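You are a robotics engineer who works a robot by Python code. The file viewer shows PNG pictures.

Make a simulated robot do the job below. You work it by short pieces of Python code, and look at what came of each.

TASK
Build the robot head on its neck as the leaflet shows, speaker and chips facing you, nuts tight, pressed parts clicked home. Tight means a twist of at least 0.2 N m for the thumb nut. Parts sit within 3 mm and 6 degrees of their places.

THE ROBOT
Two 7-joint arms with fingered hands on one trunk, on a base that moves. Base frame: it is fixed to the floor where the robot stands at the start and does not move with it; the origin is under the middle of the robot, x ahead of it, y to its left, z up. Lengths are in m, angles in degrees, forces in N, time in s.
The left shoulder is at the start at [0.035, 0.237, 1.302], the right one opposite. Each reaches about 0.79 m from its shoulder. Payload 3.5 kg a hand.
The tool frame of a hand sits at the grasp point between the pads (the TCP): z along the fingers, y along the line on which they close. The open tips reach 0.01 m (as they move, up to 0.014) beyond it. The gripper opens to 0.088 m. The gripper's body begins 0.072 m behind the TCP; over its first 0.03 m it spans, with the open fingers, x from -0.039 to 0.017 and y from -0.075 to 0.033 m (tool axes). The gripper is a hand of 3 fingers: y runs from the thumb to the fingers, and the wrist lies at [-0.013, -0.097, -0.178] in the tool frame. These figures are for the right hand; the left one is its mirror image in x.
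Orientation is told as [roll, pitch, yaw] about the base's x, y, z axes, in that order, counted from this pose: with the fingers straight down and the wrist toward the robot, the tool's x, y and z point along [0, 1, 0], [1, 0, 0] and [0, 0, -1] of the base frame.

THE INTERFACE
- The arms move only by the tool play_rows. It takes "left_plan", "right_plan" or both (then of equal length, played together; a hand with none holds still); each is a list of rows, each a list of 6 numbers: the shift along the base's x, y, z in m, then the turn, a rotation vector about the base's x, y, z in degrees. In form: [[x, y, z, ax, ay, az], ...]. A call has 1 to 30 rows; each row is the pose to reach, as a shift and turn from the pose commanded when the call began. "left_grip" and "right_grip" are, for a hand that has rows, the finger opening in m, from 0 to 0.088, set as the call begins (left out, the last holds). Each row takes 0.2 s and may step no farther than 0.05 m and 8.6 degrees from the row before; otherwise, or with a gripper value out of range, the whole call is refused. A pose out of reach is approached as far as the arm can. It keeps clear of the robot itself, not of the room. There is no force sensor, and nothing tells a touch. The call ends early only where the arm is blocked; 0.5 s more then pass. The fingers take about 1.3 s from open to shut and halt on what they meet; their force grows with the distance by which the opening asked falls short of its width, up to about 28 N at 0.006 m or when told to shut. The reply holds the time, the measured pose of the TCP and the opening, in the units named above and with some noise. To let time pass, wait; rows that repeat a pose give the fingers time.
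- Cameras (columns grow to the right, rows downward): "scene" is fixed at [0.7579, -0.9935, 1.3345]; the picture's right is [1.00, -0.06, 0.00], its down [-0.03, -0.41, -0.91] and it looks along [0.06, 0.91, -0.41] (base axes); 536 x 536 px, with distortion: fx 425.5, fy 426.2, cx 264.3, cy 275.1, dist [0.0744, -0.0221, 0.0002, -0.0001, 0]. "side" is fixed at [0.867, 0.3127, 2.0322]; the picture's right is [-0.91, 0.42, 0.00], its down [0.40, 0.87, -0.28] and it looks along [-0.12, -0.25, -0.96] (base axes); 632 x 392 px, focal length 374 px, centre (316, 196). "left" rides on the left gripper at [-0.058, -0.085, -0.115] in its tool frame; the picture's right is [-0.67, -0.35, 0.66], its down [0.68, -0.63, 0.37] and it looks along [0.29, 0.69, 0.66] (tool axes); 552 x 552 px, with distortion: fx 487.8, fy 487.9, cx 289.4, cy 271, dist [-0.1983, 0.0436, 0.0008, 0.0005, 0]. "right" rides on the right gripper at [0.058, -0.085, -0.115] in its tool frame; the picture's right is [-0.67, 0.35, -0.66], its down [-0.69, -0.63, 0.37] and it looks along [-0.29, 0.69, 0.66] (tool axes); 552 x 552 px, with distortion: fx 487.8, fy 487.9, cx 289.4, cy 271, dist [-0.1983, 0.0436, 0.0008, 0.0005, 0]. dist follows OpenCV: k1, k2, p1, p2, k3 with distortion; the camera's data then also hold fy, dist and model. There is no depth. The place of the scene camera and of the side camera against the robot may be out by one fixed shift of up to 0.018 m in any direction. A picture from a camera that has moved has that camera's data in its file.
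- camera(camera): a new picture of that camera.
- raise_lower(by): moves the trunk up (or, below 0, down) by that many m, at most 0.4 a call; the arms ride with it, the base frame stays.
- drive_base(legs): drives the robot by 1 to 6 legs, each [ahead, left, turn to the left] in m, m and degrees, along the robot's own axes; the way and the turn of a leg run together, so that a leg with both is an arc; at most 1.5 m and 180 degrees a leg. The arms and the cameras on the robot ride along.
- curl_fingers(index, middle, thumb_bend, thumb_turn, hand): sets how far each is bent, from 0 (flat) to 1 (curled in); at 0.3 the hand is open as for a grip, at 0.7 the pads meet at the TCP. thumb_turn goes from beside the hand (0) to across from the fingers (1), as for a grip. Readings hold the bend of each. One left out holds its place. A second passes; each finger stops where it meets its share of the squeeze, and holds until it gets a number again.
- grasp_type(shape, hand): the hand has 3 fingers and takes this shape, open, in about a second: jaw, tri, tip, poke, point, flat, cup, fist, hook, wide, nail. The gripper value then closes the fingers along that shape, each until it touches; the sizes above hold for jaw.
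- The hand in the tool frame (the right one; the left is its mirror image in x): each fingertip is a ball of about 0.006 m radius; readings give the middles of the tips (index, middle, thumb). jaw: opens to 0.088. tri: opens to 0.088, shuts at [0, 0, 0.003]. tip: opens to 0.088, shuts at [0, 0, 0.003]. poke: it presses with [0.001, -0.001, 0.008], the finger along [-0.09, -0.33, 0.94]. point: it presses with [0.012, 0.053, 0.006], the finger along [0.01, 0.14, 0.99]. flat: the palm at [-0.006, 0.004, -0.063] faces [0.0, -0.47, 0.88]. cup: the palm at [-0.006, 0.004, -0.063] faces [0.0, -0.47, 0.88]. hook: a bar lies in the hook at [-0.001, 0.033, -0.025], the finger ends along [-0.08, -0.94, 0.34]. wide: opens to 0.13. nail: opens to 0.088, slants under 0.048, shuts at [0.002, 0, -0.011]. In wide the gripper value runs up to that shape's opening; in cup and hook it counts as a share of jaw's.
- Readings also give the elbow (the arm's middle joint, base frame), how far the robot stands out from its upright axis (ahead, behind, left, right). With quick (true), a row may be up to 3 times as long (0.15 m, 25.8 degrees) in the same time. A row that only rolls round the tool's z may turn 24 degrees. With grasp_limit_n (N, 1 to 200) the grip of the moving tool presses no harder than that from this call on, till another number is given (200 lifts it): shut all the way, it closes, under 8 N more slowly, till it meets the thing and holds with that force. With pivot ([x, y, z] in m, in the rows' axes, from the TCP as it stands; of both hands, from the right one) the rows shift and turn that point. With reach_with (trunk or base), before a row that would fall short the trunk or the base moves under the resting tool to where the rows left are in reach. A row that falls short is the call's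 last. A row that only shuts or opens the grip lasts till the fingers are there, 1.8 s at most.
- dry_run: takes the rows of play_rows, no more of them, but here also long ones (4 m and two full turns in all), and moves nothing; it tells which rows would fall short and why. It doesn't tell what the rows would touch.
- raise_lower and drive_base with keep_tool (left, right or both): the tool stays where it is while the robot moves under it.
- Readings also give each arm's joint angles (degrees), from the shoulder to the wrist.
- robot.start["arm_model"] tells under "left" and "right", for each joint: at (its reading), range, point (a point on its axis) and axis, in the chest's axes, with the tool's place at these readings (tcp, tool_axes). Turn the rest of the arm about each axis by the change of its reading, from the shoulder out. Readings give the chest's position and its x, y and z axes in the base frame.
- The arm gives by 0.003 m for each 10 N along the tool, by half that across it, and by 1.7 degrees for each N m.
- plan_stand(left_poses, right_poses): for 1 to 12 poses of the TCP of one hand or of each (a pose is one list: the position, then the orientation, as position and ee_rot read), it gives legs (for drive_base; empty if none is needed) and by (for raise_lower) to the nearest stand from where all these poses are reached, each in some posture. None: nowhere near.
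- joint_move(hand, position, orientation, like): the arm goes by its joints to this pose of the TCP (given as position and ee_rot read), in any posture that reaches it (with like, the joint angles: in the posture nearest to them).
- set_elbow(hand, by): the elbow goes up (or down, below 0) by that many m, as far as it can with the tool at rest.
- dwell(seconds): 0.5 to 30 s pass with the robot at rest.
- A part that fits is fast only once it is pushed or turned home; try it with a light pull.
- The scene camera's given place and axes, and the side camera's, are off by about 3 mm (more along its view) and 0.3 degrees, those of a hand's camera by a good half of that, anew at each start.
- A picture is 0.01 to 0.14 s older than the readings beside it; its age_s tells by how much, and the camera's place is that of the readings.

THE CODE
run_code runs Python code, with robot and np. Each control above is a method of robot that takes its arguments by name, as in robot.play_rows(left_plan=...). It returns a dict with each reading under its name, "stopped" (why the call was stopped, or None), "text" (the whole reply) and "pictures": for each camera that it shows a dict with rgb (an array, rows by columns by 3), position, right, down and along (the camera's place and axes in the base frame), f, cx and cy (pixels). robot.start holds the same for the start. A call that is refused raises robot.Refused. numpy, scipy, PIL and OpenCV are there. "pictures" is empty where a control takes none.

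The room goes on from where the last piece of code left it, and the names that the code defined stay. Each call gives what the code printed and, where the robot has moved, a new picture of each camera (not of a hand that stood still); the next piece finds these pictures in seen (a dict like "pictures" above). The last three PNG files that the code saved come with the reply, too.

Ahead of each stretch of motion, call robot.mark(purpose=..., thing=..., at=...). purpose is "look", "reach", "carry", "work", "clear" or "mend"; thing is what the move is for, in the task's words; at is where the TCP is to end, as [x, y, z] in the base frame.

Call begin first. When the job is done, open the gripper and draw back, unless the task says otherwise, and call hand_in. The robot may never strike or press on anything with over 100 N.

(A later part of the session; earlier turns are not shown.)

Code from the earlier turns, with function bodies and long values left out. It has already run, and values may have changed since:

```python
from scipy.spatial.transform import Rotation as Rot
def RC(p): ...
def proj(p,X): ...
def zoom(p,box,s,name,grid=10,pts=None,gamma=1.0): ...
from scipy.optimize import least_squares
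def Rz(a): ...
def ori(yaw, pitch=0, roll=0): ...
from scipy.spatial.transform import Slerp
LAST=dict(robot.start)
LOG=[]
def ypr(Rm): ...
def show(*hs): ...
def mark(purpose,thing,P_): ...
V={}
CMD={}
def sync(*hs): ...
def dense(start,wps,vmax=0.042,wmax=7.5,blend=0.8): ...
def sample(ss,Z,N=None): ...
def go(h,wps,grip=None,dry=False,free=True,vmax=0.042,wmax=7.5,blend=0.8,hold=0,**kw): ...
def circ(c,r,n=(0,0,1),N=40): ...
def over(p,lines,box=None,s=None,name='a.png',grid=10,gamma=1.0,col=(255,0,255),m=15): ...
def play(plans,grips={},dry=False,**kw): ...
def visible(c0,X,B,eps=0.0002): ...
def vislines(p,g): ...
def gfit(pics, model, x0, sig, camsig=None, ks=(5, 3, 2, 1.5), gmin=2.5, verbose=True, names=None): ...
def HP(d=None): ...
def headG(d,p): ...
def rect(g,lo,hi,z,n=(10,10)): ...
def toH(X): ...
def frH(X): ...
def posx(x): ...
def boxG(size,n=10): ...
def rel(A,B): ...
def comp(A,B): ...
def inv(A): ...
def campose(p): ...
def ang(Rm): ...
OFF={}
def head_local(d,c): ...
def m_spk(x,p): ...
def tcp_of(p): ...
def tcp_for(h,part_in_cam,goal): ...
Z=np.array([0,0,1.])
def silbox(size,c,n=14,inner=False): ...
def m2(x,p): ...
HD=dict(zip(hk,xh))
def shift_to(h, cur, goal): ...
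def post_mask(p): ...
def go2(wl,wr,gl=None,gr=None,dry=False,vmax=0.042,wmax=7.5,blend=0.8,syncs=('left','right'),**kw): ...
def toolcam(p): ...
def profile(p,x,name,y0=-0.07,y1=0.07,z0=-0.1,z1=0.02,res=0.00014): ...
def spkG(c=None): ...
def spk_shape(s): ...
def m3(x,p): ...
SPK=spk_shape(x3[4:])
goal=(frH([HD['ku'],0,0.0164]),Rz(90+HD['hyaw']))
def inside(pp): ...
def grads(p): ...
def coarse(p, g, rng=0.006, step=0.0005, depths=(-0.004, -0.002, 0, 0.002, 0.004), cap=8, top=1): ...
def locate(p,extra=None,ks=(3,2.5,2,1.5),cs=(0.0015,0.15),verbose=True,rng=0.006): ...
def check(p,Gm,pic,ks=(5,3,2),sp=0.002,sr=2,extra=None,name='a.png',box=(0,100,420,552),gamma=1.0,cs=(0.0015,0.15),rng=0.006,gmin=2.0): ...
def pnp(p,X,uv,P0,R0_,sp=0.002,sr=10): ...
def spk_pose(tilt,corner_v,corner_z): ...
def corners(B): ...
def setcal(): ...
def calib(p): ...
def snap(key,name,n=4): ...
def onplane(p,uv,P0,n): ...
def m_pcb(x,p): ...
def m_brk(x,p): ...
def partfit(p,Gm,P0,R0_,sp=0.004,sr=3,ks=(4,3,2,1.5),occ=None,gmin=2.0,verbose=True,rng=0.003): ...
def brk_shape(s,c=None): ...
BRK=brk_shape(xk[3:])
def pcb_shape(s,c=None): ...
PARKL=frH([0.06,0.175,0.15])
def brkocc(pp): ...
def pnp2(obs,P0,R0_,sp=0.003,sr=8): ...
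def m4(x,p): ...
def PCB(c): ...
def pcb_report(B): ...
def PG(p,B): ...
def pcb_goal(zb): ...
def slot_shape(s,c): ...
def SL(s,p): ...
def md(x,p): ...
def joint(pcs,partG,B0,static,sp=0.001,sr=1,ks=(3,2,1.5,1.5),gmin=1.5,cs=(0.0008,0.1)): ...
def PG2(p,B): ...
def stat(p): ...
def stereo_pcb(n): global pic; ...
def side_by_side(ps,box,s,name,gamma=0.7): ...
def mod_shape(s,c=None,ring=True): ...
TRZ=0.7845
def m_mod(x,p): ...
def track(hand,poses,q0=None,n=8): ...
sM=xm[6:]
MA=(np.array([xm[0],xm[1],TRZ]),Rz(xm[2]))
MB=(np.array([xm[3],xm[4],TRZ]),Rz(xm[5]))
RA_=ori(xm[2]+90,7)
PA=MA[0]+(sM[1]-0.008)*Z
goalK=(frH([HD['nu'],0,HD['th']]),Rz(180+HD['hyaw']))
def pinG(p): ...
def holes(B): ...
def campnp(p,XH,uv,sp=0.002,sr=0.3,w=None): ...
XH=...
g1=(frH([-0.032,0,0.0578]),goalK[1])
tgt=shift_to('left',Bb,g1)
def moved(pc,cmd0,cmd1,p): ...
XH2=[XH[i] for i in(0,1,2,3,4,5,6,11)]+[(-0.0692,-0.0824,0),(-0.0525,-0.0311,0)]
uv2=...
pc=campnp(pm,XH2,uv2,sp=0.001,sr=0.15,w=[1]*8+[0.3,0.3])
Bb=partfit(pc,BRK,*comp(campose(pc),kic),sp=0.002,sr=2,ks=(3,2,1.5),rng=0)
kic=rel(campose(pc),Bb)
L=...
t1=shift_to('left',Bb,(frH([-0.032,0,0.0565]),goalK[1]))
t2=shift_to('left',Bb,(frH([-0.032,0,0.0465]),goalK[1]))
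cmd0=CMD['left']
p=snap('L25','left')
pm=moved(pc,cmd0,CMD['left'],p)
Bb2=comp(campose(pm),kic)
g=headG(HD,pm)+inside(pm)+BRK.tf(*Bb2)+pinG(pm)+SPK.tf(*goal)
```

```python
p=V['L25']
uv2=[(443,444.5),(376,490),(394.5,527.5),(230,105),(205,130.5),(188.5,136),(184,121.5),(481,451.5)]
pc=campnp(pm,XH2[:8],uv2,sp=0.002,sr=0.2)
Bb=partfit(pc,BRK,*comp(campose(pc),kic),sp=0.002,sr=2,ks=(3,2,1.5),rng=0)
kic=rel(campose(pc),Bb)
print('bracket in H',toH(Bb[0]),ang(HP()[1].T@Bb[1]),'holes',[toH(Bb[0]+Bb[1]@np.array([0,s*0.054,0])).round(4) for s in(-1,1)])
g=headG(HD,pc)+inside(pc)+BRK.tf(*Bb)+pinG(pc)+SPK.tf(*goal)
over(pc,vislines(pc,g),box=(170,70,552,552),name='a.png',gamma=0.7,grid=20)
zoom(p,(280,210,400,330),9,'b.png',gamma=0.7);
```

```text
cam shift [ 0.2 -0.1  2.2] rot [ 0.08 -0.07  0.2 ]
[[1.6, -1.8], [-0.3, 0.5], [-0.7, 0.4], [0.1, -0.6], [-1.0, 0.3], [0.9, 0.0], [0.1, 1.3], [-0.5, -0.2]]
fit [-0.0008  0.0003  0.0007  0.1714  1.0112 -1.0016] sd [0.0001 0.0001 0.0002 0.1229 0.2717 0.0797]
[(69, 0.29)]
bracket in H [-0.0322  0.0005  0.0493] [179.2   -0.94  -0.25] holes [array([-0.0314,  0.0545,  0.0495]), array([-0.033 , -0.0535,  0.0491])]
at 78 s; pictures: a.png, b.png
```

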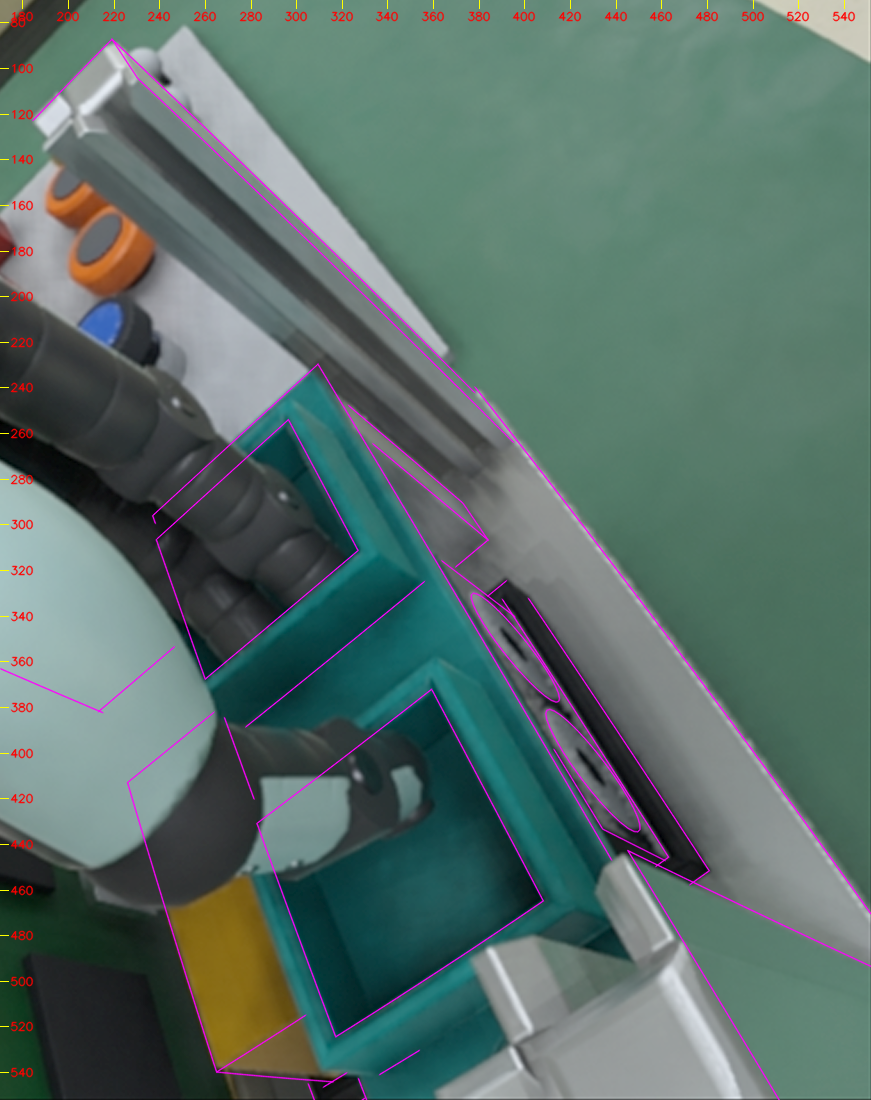

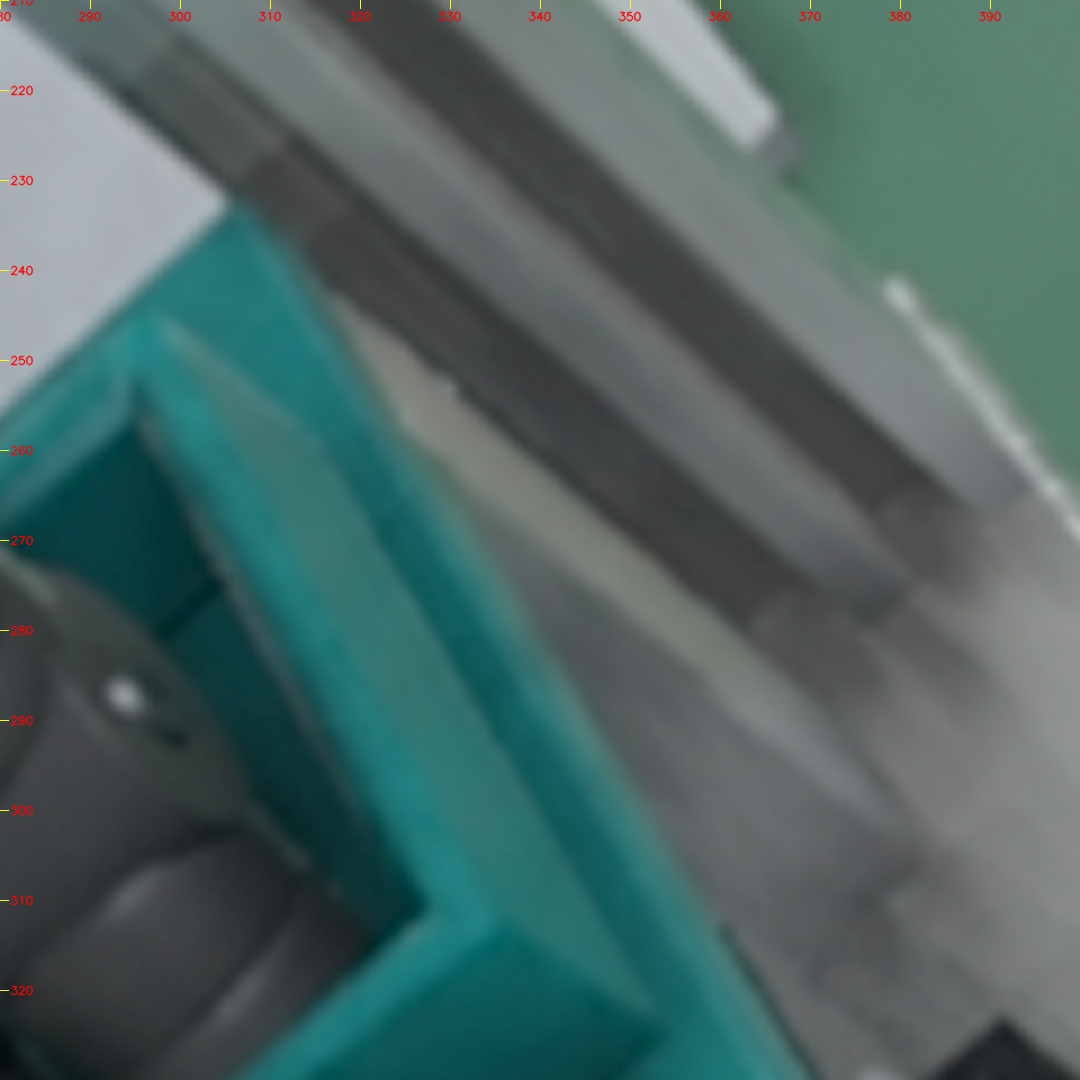

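```python
for l in LOG[-10:]: print(l['time'],l['left_opening'],np.array(l['left_fingertips']).round(4).tolist())
print(sM,MA,MB,PA,ypr(RA_))
p=snap('R23','right')
Gm=mod_shape(sM)
over(p,vislines(p,Gm.tf(*MA))+vislines(p,Gm.tf(*MB)),box=(0,0,552,552),name='a.png',gamma=0.8,grid=20)
over(p,vislines(p,Gm.tf(*MA)),name='b.png',gamma=0.7,m=40);
```

```text
63.1 0.0148 [[-0.0065, 0.0105, 0.0038], [0.0086, 0.0121, 0.0026], [0.0007, -0.0211, 0.0023]]
64.0 0.0148 [[-0.0065, 0.0105, 0.0038], [0.0086, 0.0121, 0.0026], [0.0007, -0.0211, 0.0023]]
65.2 0.0148 [[-0.0065, 0.0105, 0.0038], [0.0086, 0.0121, 0.0026], [0.0007, -0.0211, 0.0023]]
66.1 0.0148 [[-0.0065, 0.0105, 0.0038], [0.0086, 0.0121, 0.0026], [0.0007, -0.0211, 0.0023]]
67.2 0.0149 [[-0.0065, 0.0105, 0.0038], [0.0086, 0.0121, 0.0026], [-0.0013, -0.0203, 0.002]]
68.0 0.0147 [[-0.004, 0.0106, 0.004], [0.0086, 0.0121, 0.0026], [-0.0013, -0.0203, 0.002]]
69.1 0.0147 [[-0.004, 0.0106, 0.004], [0.0086, 0.0121, 0.0026], [0.0009, -0.0195, 0.0019]]
75.6 0.0148 [[-0.004, 0.0106, 0.004], [0.0086, 0.0121, 0.0026], [0.0009, -0.0195, 0.0019]]
76.4 0.0148 [[-0.004, 0.0106, 0.004], [0.0086, 0.0121, 0.0026], [0.0009, -0.0195, 0.0019]]
77.7 0.0146 [[-0.004, 0.0106, 0.004], [0.0086, 0.0121, 0.0026], [0.0009, -0.0195, 0.0019]]
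[0.0292 0.038  0.0245 0.0117 0.0035] (array([ 0.738 , -0.5137,  0.7845]), array([[ 0.333 , -0.9429,  0.    ],
       [ 0.9429,  0.333 ,  0.    ],
       [ 0.    ,  0.    ,  1.    ]])) (array([ 0.742 , -0.6039,  0.7845]), array([[ 0.9973, -0.0732,  0.    ],
       [ 0.0732,  0.9973,  0.    ],
       [ 0.    ,  0.    ,  1.    ]])) [ 0.738  -0.5137  0.8145] [160.5474   7.       0.    ]
at 78 s; pictures: a.png, b.png
```

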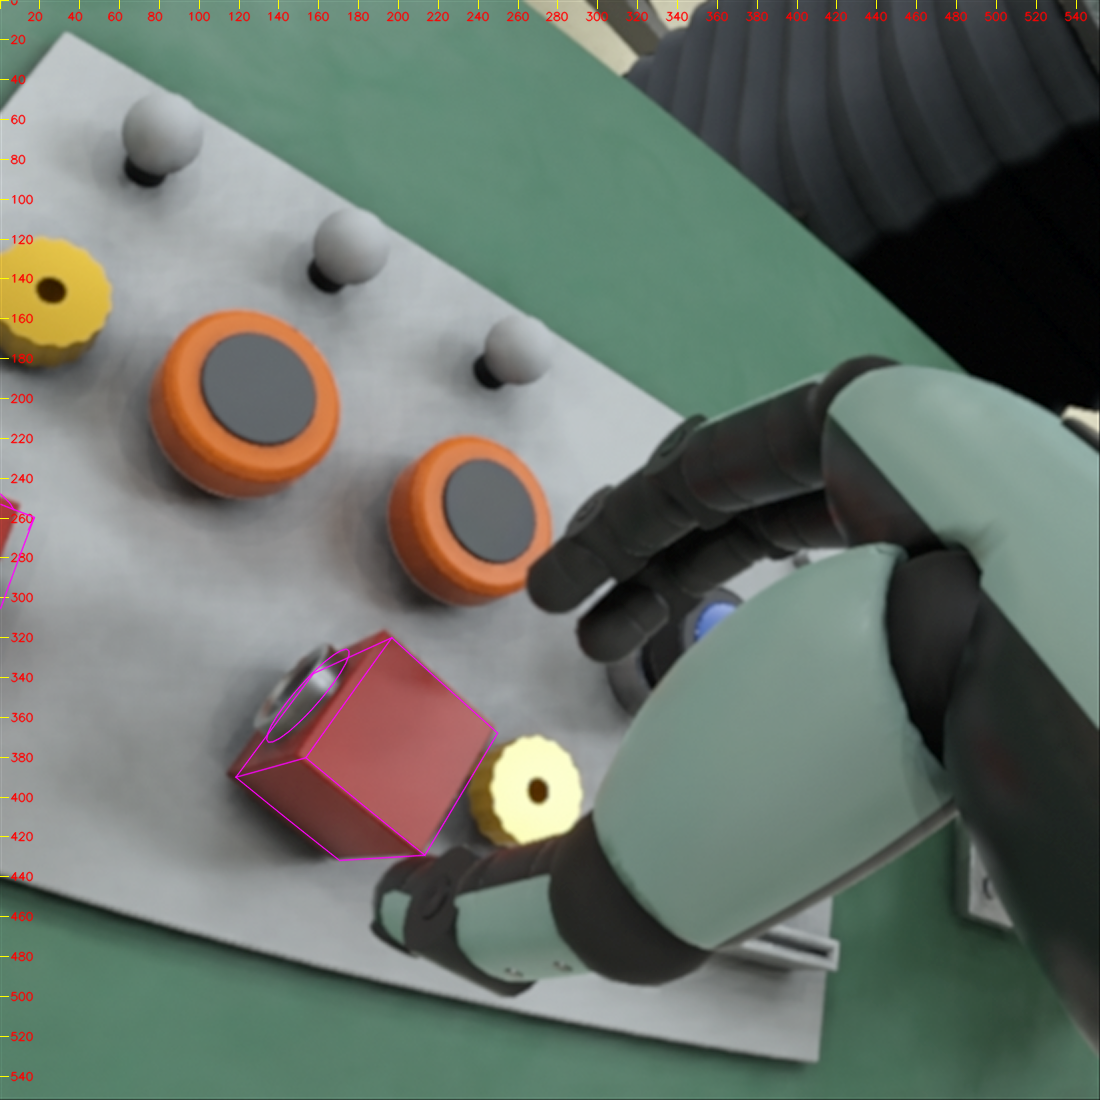

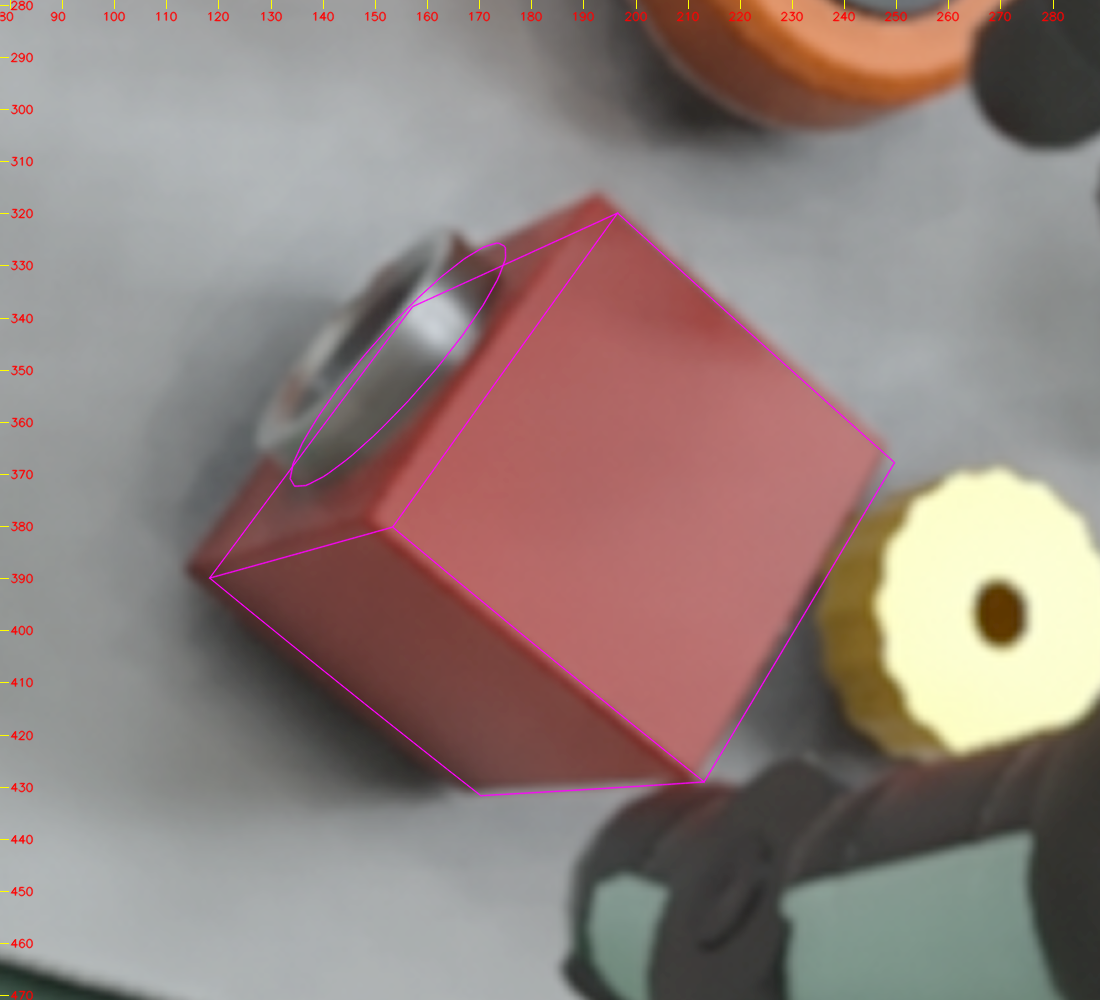

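```python
p=V['R23']
def modG(s,c=None,ring=True):
    dx,dy,h,rz,rr,rl=s[:6]; g=boxG([dx,dy,h],n=12).tf(np.array([0,0,h/2]),np.eye(3))
    if ring:
        g.poly(circ([-dx/2-rl,0,rz],rr,(1,0,0),24)); g.occ([-dx/2-rl+0.0005,-rr*0.7,rz-rr*0.7],[-dx/2,rr*0.7,rz+rr*0.7])
    return g
uvs=np.array([(193,316),(249,365),(211,428.5),(149.5,379),(113.5,388),(168,431.5)])
def f(x):
    dx,dy,h=x[3:6]; X=np.array([(-dx/2,dy/2,h),(dx/2,dy/2,h),(dx/2,-dy/2,h),(-dx/2,-dy/2,h),(-dx/2,-dy/2,0),(dx/2,-dy/2,0)])
    return (proj(p,X@Rz(x[2]).T+np.array([x[0],x[1],TRZ]))-uvs).ravel()
s=least_squares(f,[0.738,-0.5137,70.5,0.03,0.03,0.038],x_scale=[1e-3,1e-3,1,1e-3,1e-3,1e-3]); print(s.x,s.fun.round(1))
x0=np.r_[s.x,0.0245,0.0105,0.006]
md=lambda x,pp: modG(x[3:9]).tf(np.array([x[0],x[1],TRZ]),Rz(x[2]))
x,_=gfit([p],md,x0,[0.001,0.001,1,0.001,0.001,0.001,0.002,0.001,0.002],ks=(3,2,1.5),gmin=1.5,names='u v yaw dx dy h rz rr rl'.split())
over(p,vislines(p,md(x,p)),name='a.png',gamma=0.7,m=25)
xMA=x
# the other views of the modules
for k in V:
    if k[0]=='R' and V[k].get('name')=='right':
        for nm,M in(('A',MA),('B',MB)):
            c=(M[0]-V[k]['position'])@RC(V[k]).T; q=proj(V[k],M[0]+0.02*Z)[0]
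            if c[2]>0 and np.hypot(c[0],c[1])<0.8*c[2] and 0<q[0]<552 and 0<q[1]<552: print(k,nm,q.round(0),c[2].round(2))
```

```text
[ 0.7378 -0.5152 71.0774  0.0301  0.03    0.0387] [ 0.3 -0.  -0.3  0.1  0.4  0.1 -0.5 -0.5  0.3  0.7 -0.1 -0.2]
u=0.7379(0.0001)  v=-0.5157(0.0001)  yaw=70.8825(0.1566)  dx=0.0300(0.0001)  dy=0.0297(0.0001)  h=0.0393(0.0002)  rz=0.0239(0.0004)  rr=0.0105(0.0001)  rl=0.0050(0.0001)
[(105, 0.25)]
R1 A [153. 530.] 0.39
R2 A [233. 537.] 0.31
R7 A [262. 514.] 0.36
R11 A [294. 541.] 0.26
R12 A [356. 551.] 0.23
R13 A [360. 551.] 0.23
R22 A [184. 378.] 0.21
R23 A [183. 379.] 0.21
at 78 s; pictures: a.png
```

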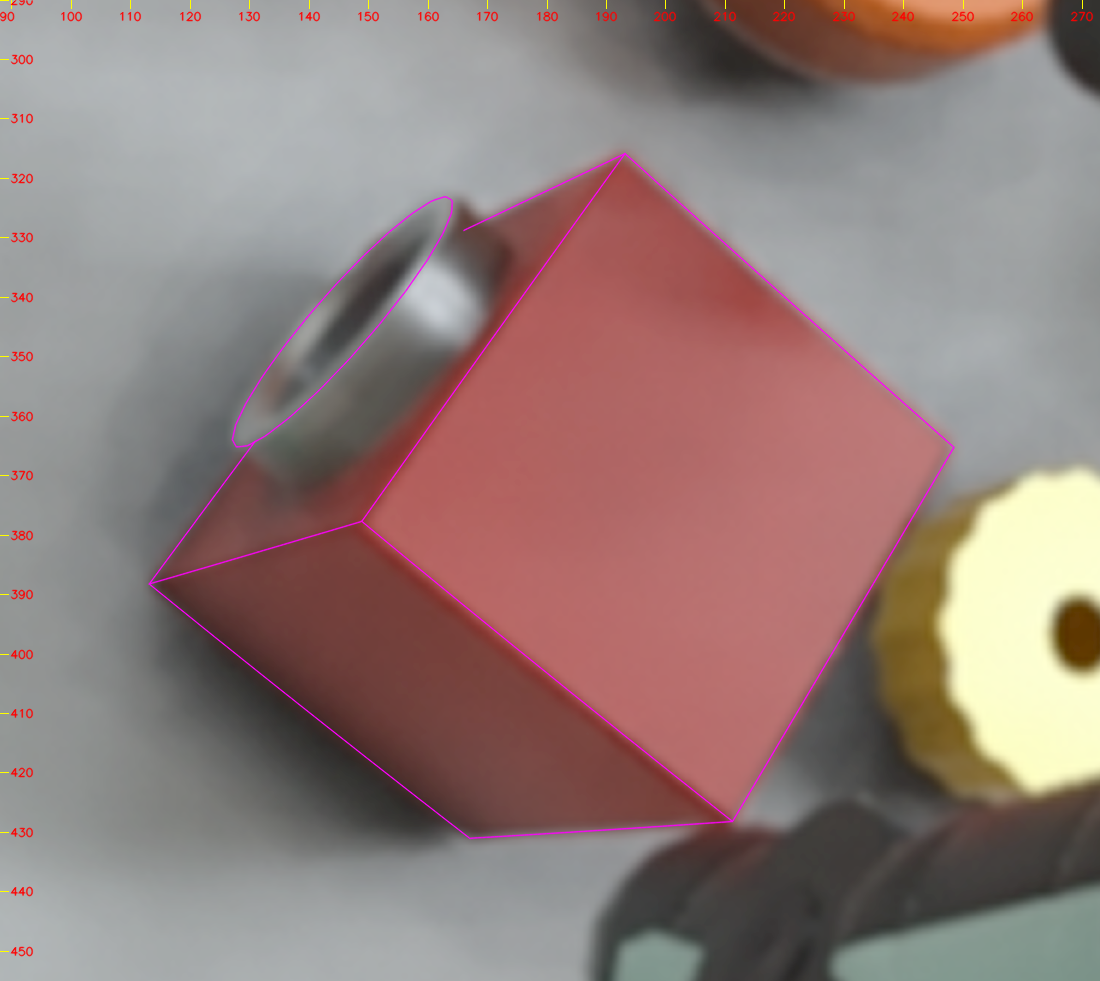

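```python
sM=np.array([0.030,0.030,0.0395,0.024,0.0105,0.005])
MA=(np.array([xMA[0],xMA[1],TRZ]),Rz(xMA[2]))
RA_=ori(xMA[2]+90,7,0)
yv=Rz(xMA[2]+90)[:,0]
PA=MA[0]+0.031*Z+0.001*yv
Pl,Rl=CMD['left']
mark('reach','first red module',PA)
sync('right')
go2([(Pl+0.003*Z,Rl)],[(PA+0.02*Z,RA_),(PA,RA_,0.02)],gl=0.026,syncs=())
p=snap('R24','right')
over(p,vislines(p,modG(sM).tf(*MA)),name='a.png',gamma=0.7,m=80)
print(LAST['left_fingertips'])
```

```text
4 rows
left [ 0.622  -0.1932  0.9026] ypr [-89.3  -1.8  -4.9] open 0.0292 q [86.3, 43.7, -87.9, 99.5, 119.4, -43.9, -16.8] elb [0.541 0.165 1.164]
right [ 0.7378 -0.5132  0.8138] ypr [160.7   7.1  -0.2] open 0.0483 q [64.1, 33.9, -36.1, 31.4, 121.9, -140.4, -102.5] elb [ 0.529 -0.517  1.066]
t 79.0 base [ 0.1955 -0.1846] 0.6 chest [ 0.2052 -0.186   1.1701]
[[-0.0036, 0.019, 0.0032], [0.0105, 0.0189, 0.0031], [0.0011, -0.0242, 0.0024]]
at 79 s; pictures: scene, right, left, side, a.png
```

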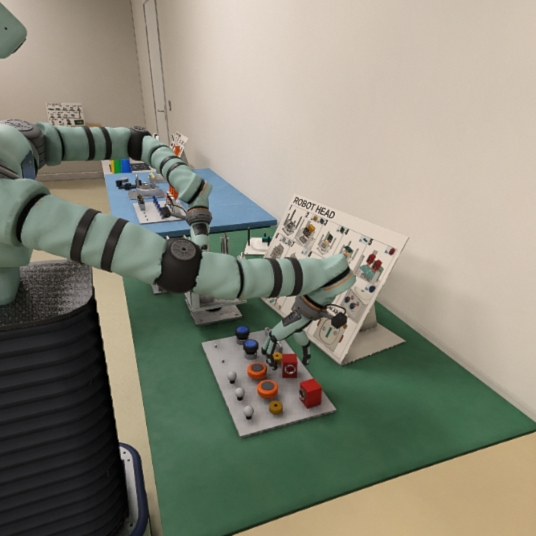

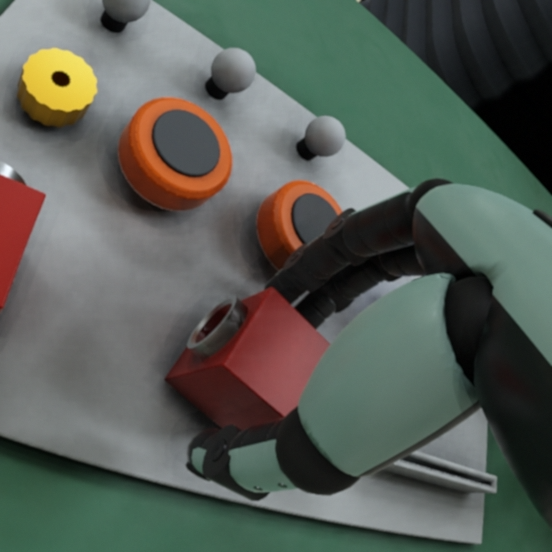

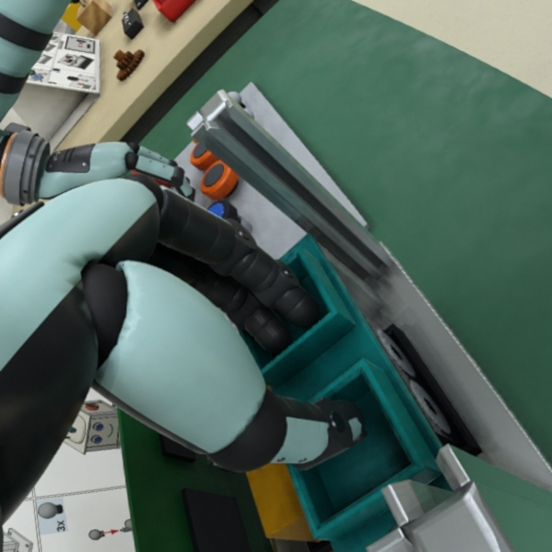

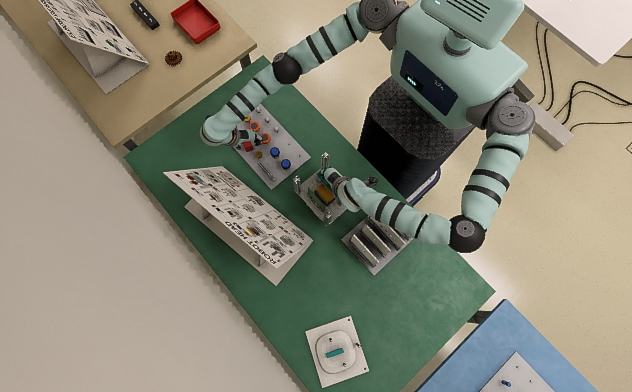

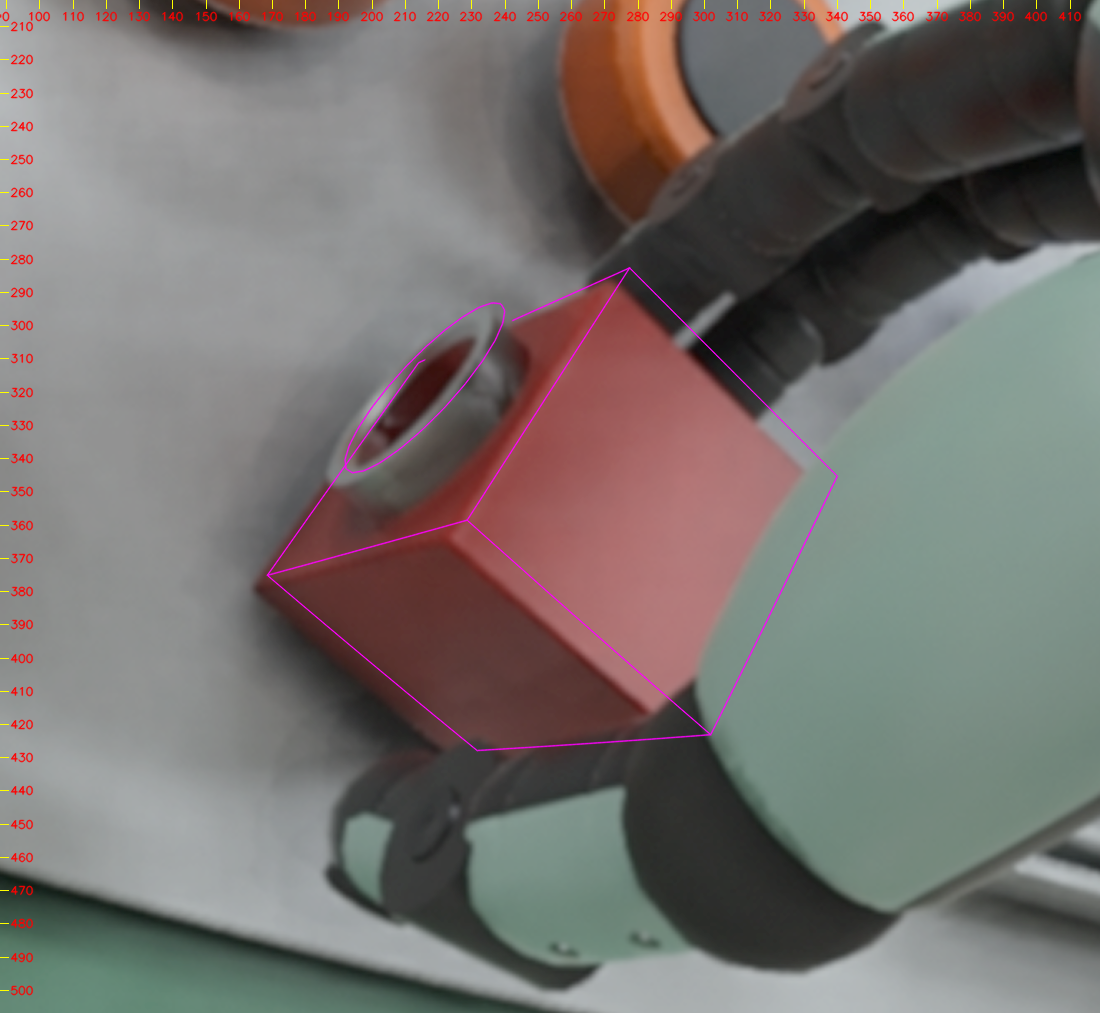

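```python
Pl,Rl=CMD['left']
wl=[(Pl+0.025*Z,Rl,0.015),(np.array([Pl[0]+0.005,Pl[1]+0.01,0.99]),ori(-90))]
D=dense(CMD['left'],wl); psl=sample(*D)
play({'left':psl,'right':[CMD['right']]*len(psl)},{'right':0.0},grasp_limit_n=16); print(len(psl)); show(); print(LAST['right_fingertips'])
p=snap('R25','right'); pl=snap('L26','left')
MG=modG(sM)
Bm=partfit(p,MG,*MA,sp=0.003,sr=2,ks=(5,3,2,1.5),rng=0.005,gmin=1.5)
print(Bm[0],ang(Bm[1])); mic=rel(campose(p),Bm); print('in tool',comp(OFF['right'],mic)[0])
over(p,vislines(p,MG.tf(*Bm)),name='a.png',gamma=0.7,m=60)
over(pl,vislines(pl,headG(HD,pl)+BRK.tf(frH([-0.032,0,0.048]),goalK[1])),box=(200,150,552,552),name='b.png',gamma=0.7,grid=20);
```

```text
5
left [ 0.6272 -0.1838  0.9893] ypr [-90.   -0.1  -0.3] open 0.0266 q [96.4, 50.1, -85.5, 105.9, 123.1, -49.6, -10.4] elb [0.532 0.175 1.228]
right [ 0.738  -0.5131  0.8139] ypr [160.7   7.1  -0.1] open 0.0253 q [64.3, 33.7, -36.1, 30.7, 121.5, -140.0, -103.1] elb [ 0.527 -0.516  1.062]
t 80.5 base [ 0.1955 -0.1847] 0.6 chest [ 0.2048 -0.186   1.1711]
[[0.0054, 0.0184, 0.002], [-0.0092, 0.0187, 0.0035], [-0.0003, -0.0198, 0.0026]]
fit [ 0.0022 -0.0014  0.0036 -0.1727 -1.2405 -2.1548] sd [0.0002 0.0002 0.0006 0.1826 0.1688 0.1583]
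[(70, 0.28)]
[ 0.7424 -0.5183  0.7866] [68.73 -0.27 -1.22]
in tool [0.0009 0.0002 0.0257]
at 80 s; pictures: scene, right, left, side, a.png, b.png
```

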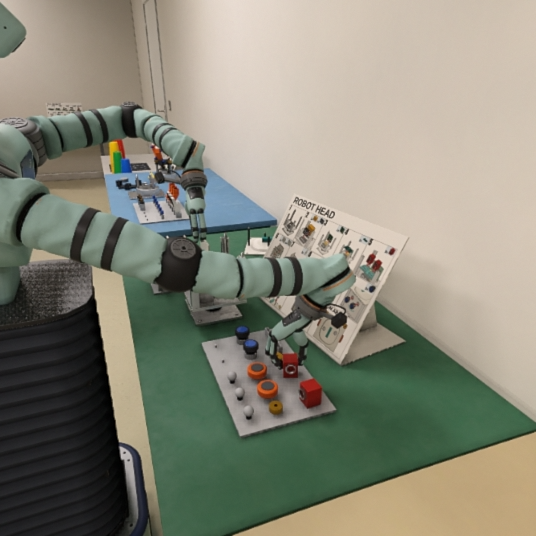

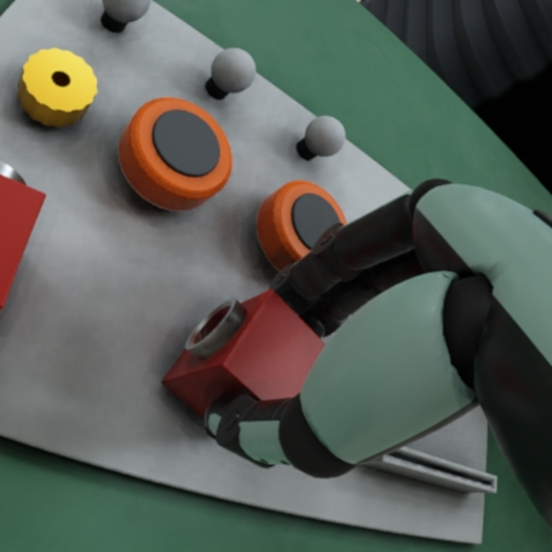

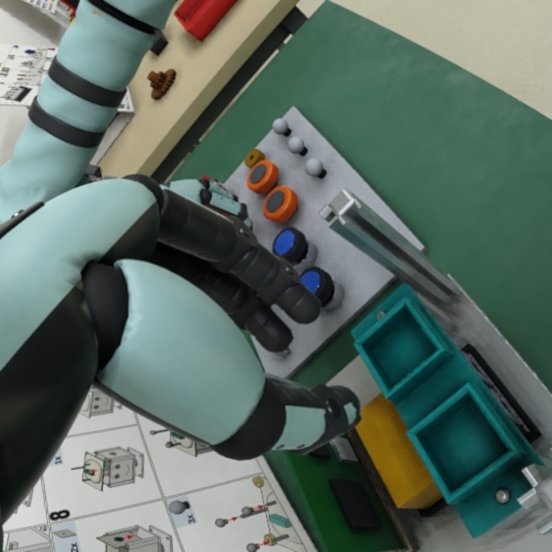

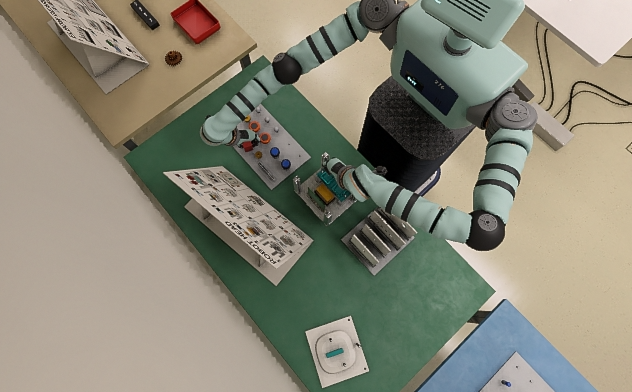

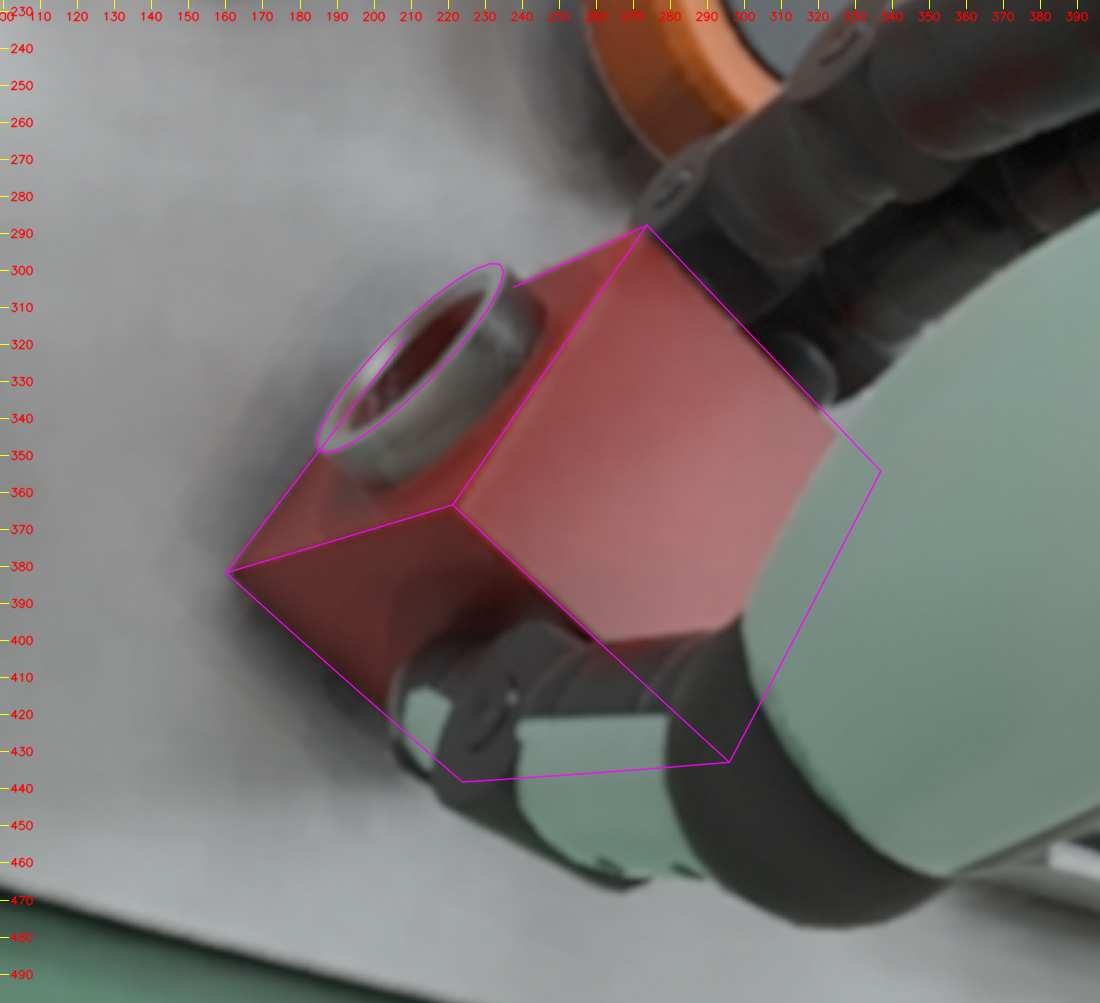

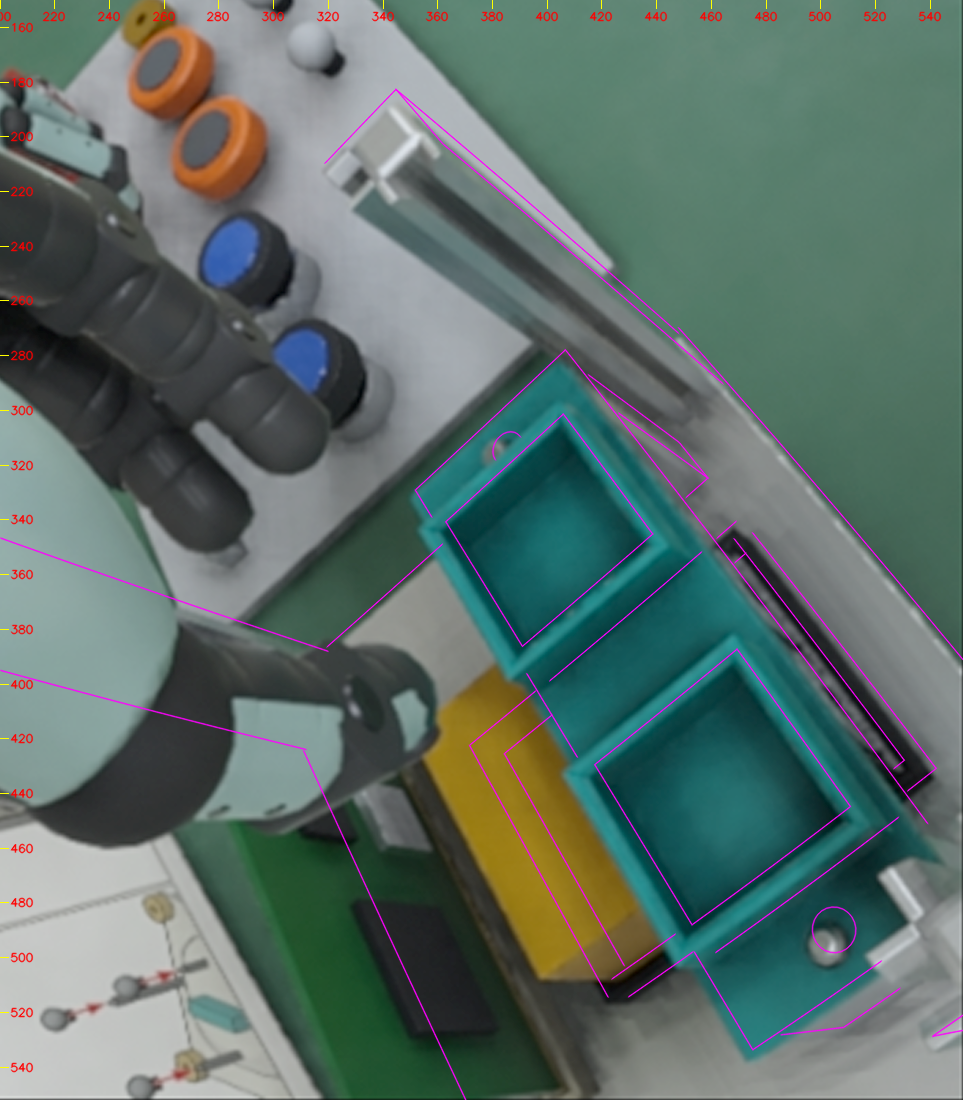

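```python
HY=HD['hyaw']
goalA=(frH([-0.032,-0.028,0.052]),Rz(HY))
goalB=(frH([-0.032,0.028,0.052]),Rz(HY))
# depth from the known tray height
Bm0=(Bm[0]+ (Bm[0]-V['R25']['position'])*((TRZ-Bm[0][2])/(Bm[0][2]-V['R25']['position'][2])),Bm[1])
mic=rel(campose(V['R25']),Bm0); print('in tool',comp(OFF['right'],mic)[0])
tA=tcp_for('right',mic,(goalA[0]+0.026*Z,goalA[1])); print(tA[0],ypr(tA[1]))
Pr,Rr=CMD['right']
Rm1=Slerp([0,1],Rot.from_matrix([Rr,tA[1]]))
wr=[(Pr+0.03*Z,Rr,0.025),(np.array([0.71,-0.42,0.985]),Rm1(0.5).as_matrix()),(np.array([tA[0][0]+0.005,tA[0][1]-0.02,1.005]),tA[1]),(tA[0]+0.04*Z,tA[1]),(tA[0],tA[1],0.025)]
wl=[(PARKL+np.array([-0.03,-0.06,0.012]),ori(-90)),(PARKL,ori(-90))]
print(PARKL)
go2(wl,wr,dry=True,syncs=())
track('right',[(w[0],w[1]) for w in wr])
```

```text
in tool [0.0001 0.0014 0.0277]
[ 0.624  -0.2163  0.9432] [92.3885  5.851   0.0572]
[ 0.7148 -0.0143  0.9875]
every row is in reach
left fingertips at the last pose, as now bent (base frame): [[0.69, 0.169, 0.985], [0.705, 0.174, 0.985], [0.684, 0.207, 0.986]]
right fingertips at the last pose, as now bent (base frame): [[0.649, -0.014, 0.937], [0.662, -0.009, 0.937], [0.666, -0.048, 0.941]]
   [ 0.737 -0.515  0.846] [161.   7.  -0.] [  65.   37.  -37.   37.  131. -147.  -93.] err 0.0001 worst 0.0001 elb [ 0.53 -0.53  1.07]
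   [ 0.71  -0.42   0.985] [127.   6.  -0.] [  68.   52.  -42.   74.  152. -130.  -42.] err 0.0 worst 0.0 elb [ 0.51 -0.59  1.12]
   [ 0.629 -0.236  1.005] [92.  6.  0.] [ 69.  45. -46. 107. 120. -95.   7.] err 0.0 worst 0.0 elb [ 0.52 -0.56  1.11]
   [ 0.624 -0.216  0.983] [92.  6.  0.] [ 68.  42. -48. 107. 115. -94.   8.] err 0.0 worst 0.0 elb [ 0.53 -0.55  1.09]
   [ 0.624 -0.216  0.943] [92.  6.  0.] [ 63.  40. -49. 106. 109. -91.   4.] err 0.0 worst 0.0 elb [ 0.52 -0.55  1.06]
at 80 s; pictures: scene, side
```

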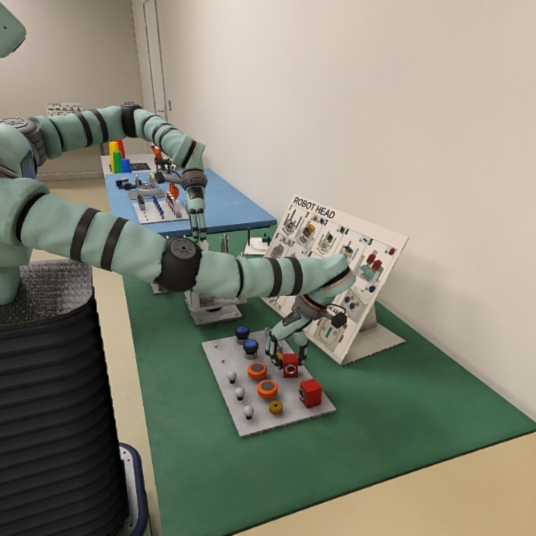

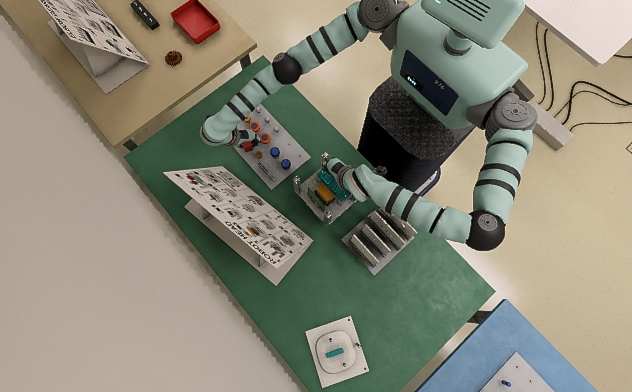

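```python
def go3(wl,wr,gl=None,gr=None,dry=False,dl=0,dr=0,blend=0.8,**kw):
    # each hand at its own pace; dl/dr: rows of delay
    ps={}
    for h,w,d in(('left',wl,dl),('right',wr,dr)):
        ps[h]=[CMD[h]]*d+(sample(*dense(CMD[h],w,0.042,7.5,blend)) if w else [CMD[h]])
    N=max(len(v) for v in ps.values())
    ps={h:v+[v[-1]]*(N-len(v)) for h,v in ps.items()}
    r=play(ps,{'left':gl,'right':gr},dry,**kw)
    if not dry: print(N,'rows'); show()
    return r
mark('carry','first red module',tA[0]-0.026*Z)
go3(wl,wr)
pr=snap('R26','right'); pl=snap('L27','left')
BK=(frH([-0.032,0,0.048]),goalK[1])
def stat(pp): return headG(HD,pp)+inside(pp)+BRK.tf(*BK)+SPK.tf(*goal)
Bm=comp(campose(pr),mic)
over(pr,vislines(pr,stat(pr)+MG.tf(*Bm)),box=(0,100,420,552),name='a.png',gamma=0.7,grid=20)
over(pl,vislines(pl,stat(pl)+MG.tf(*Bm)),name='b.png',gamma=0.7,grid=20);
```

```text
15 rows
left [ 0.7157 -0.015   0.9869] ypr [-90.    0.1  -0.2] open 0.0266 q [86.7, 63.6, -78.6, 87.1, 146.9, -71.1, -40.1] elb [0.491 0.245 1.205]
right [ 0.6255 -0.2144  0.9431] ypr [92.3  6.   0.2] open 0.023 q [65.2, 41.5, -51.1, 106.4, 110.0, -88.5, 4.5] elb [ 0.52  -0.546  1.073]
t 84.7 base [ 0.1955 -0.1846] 0.6 chest [ 0.2058 -0.1855  1.1673]
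at 85 s; pictures: scene, right, left, side, a.png, b.png
```

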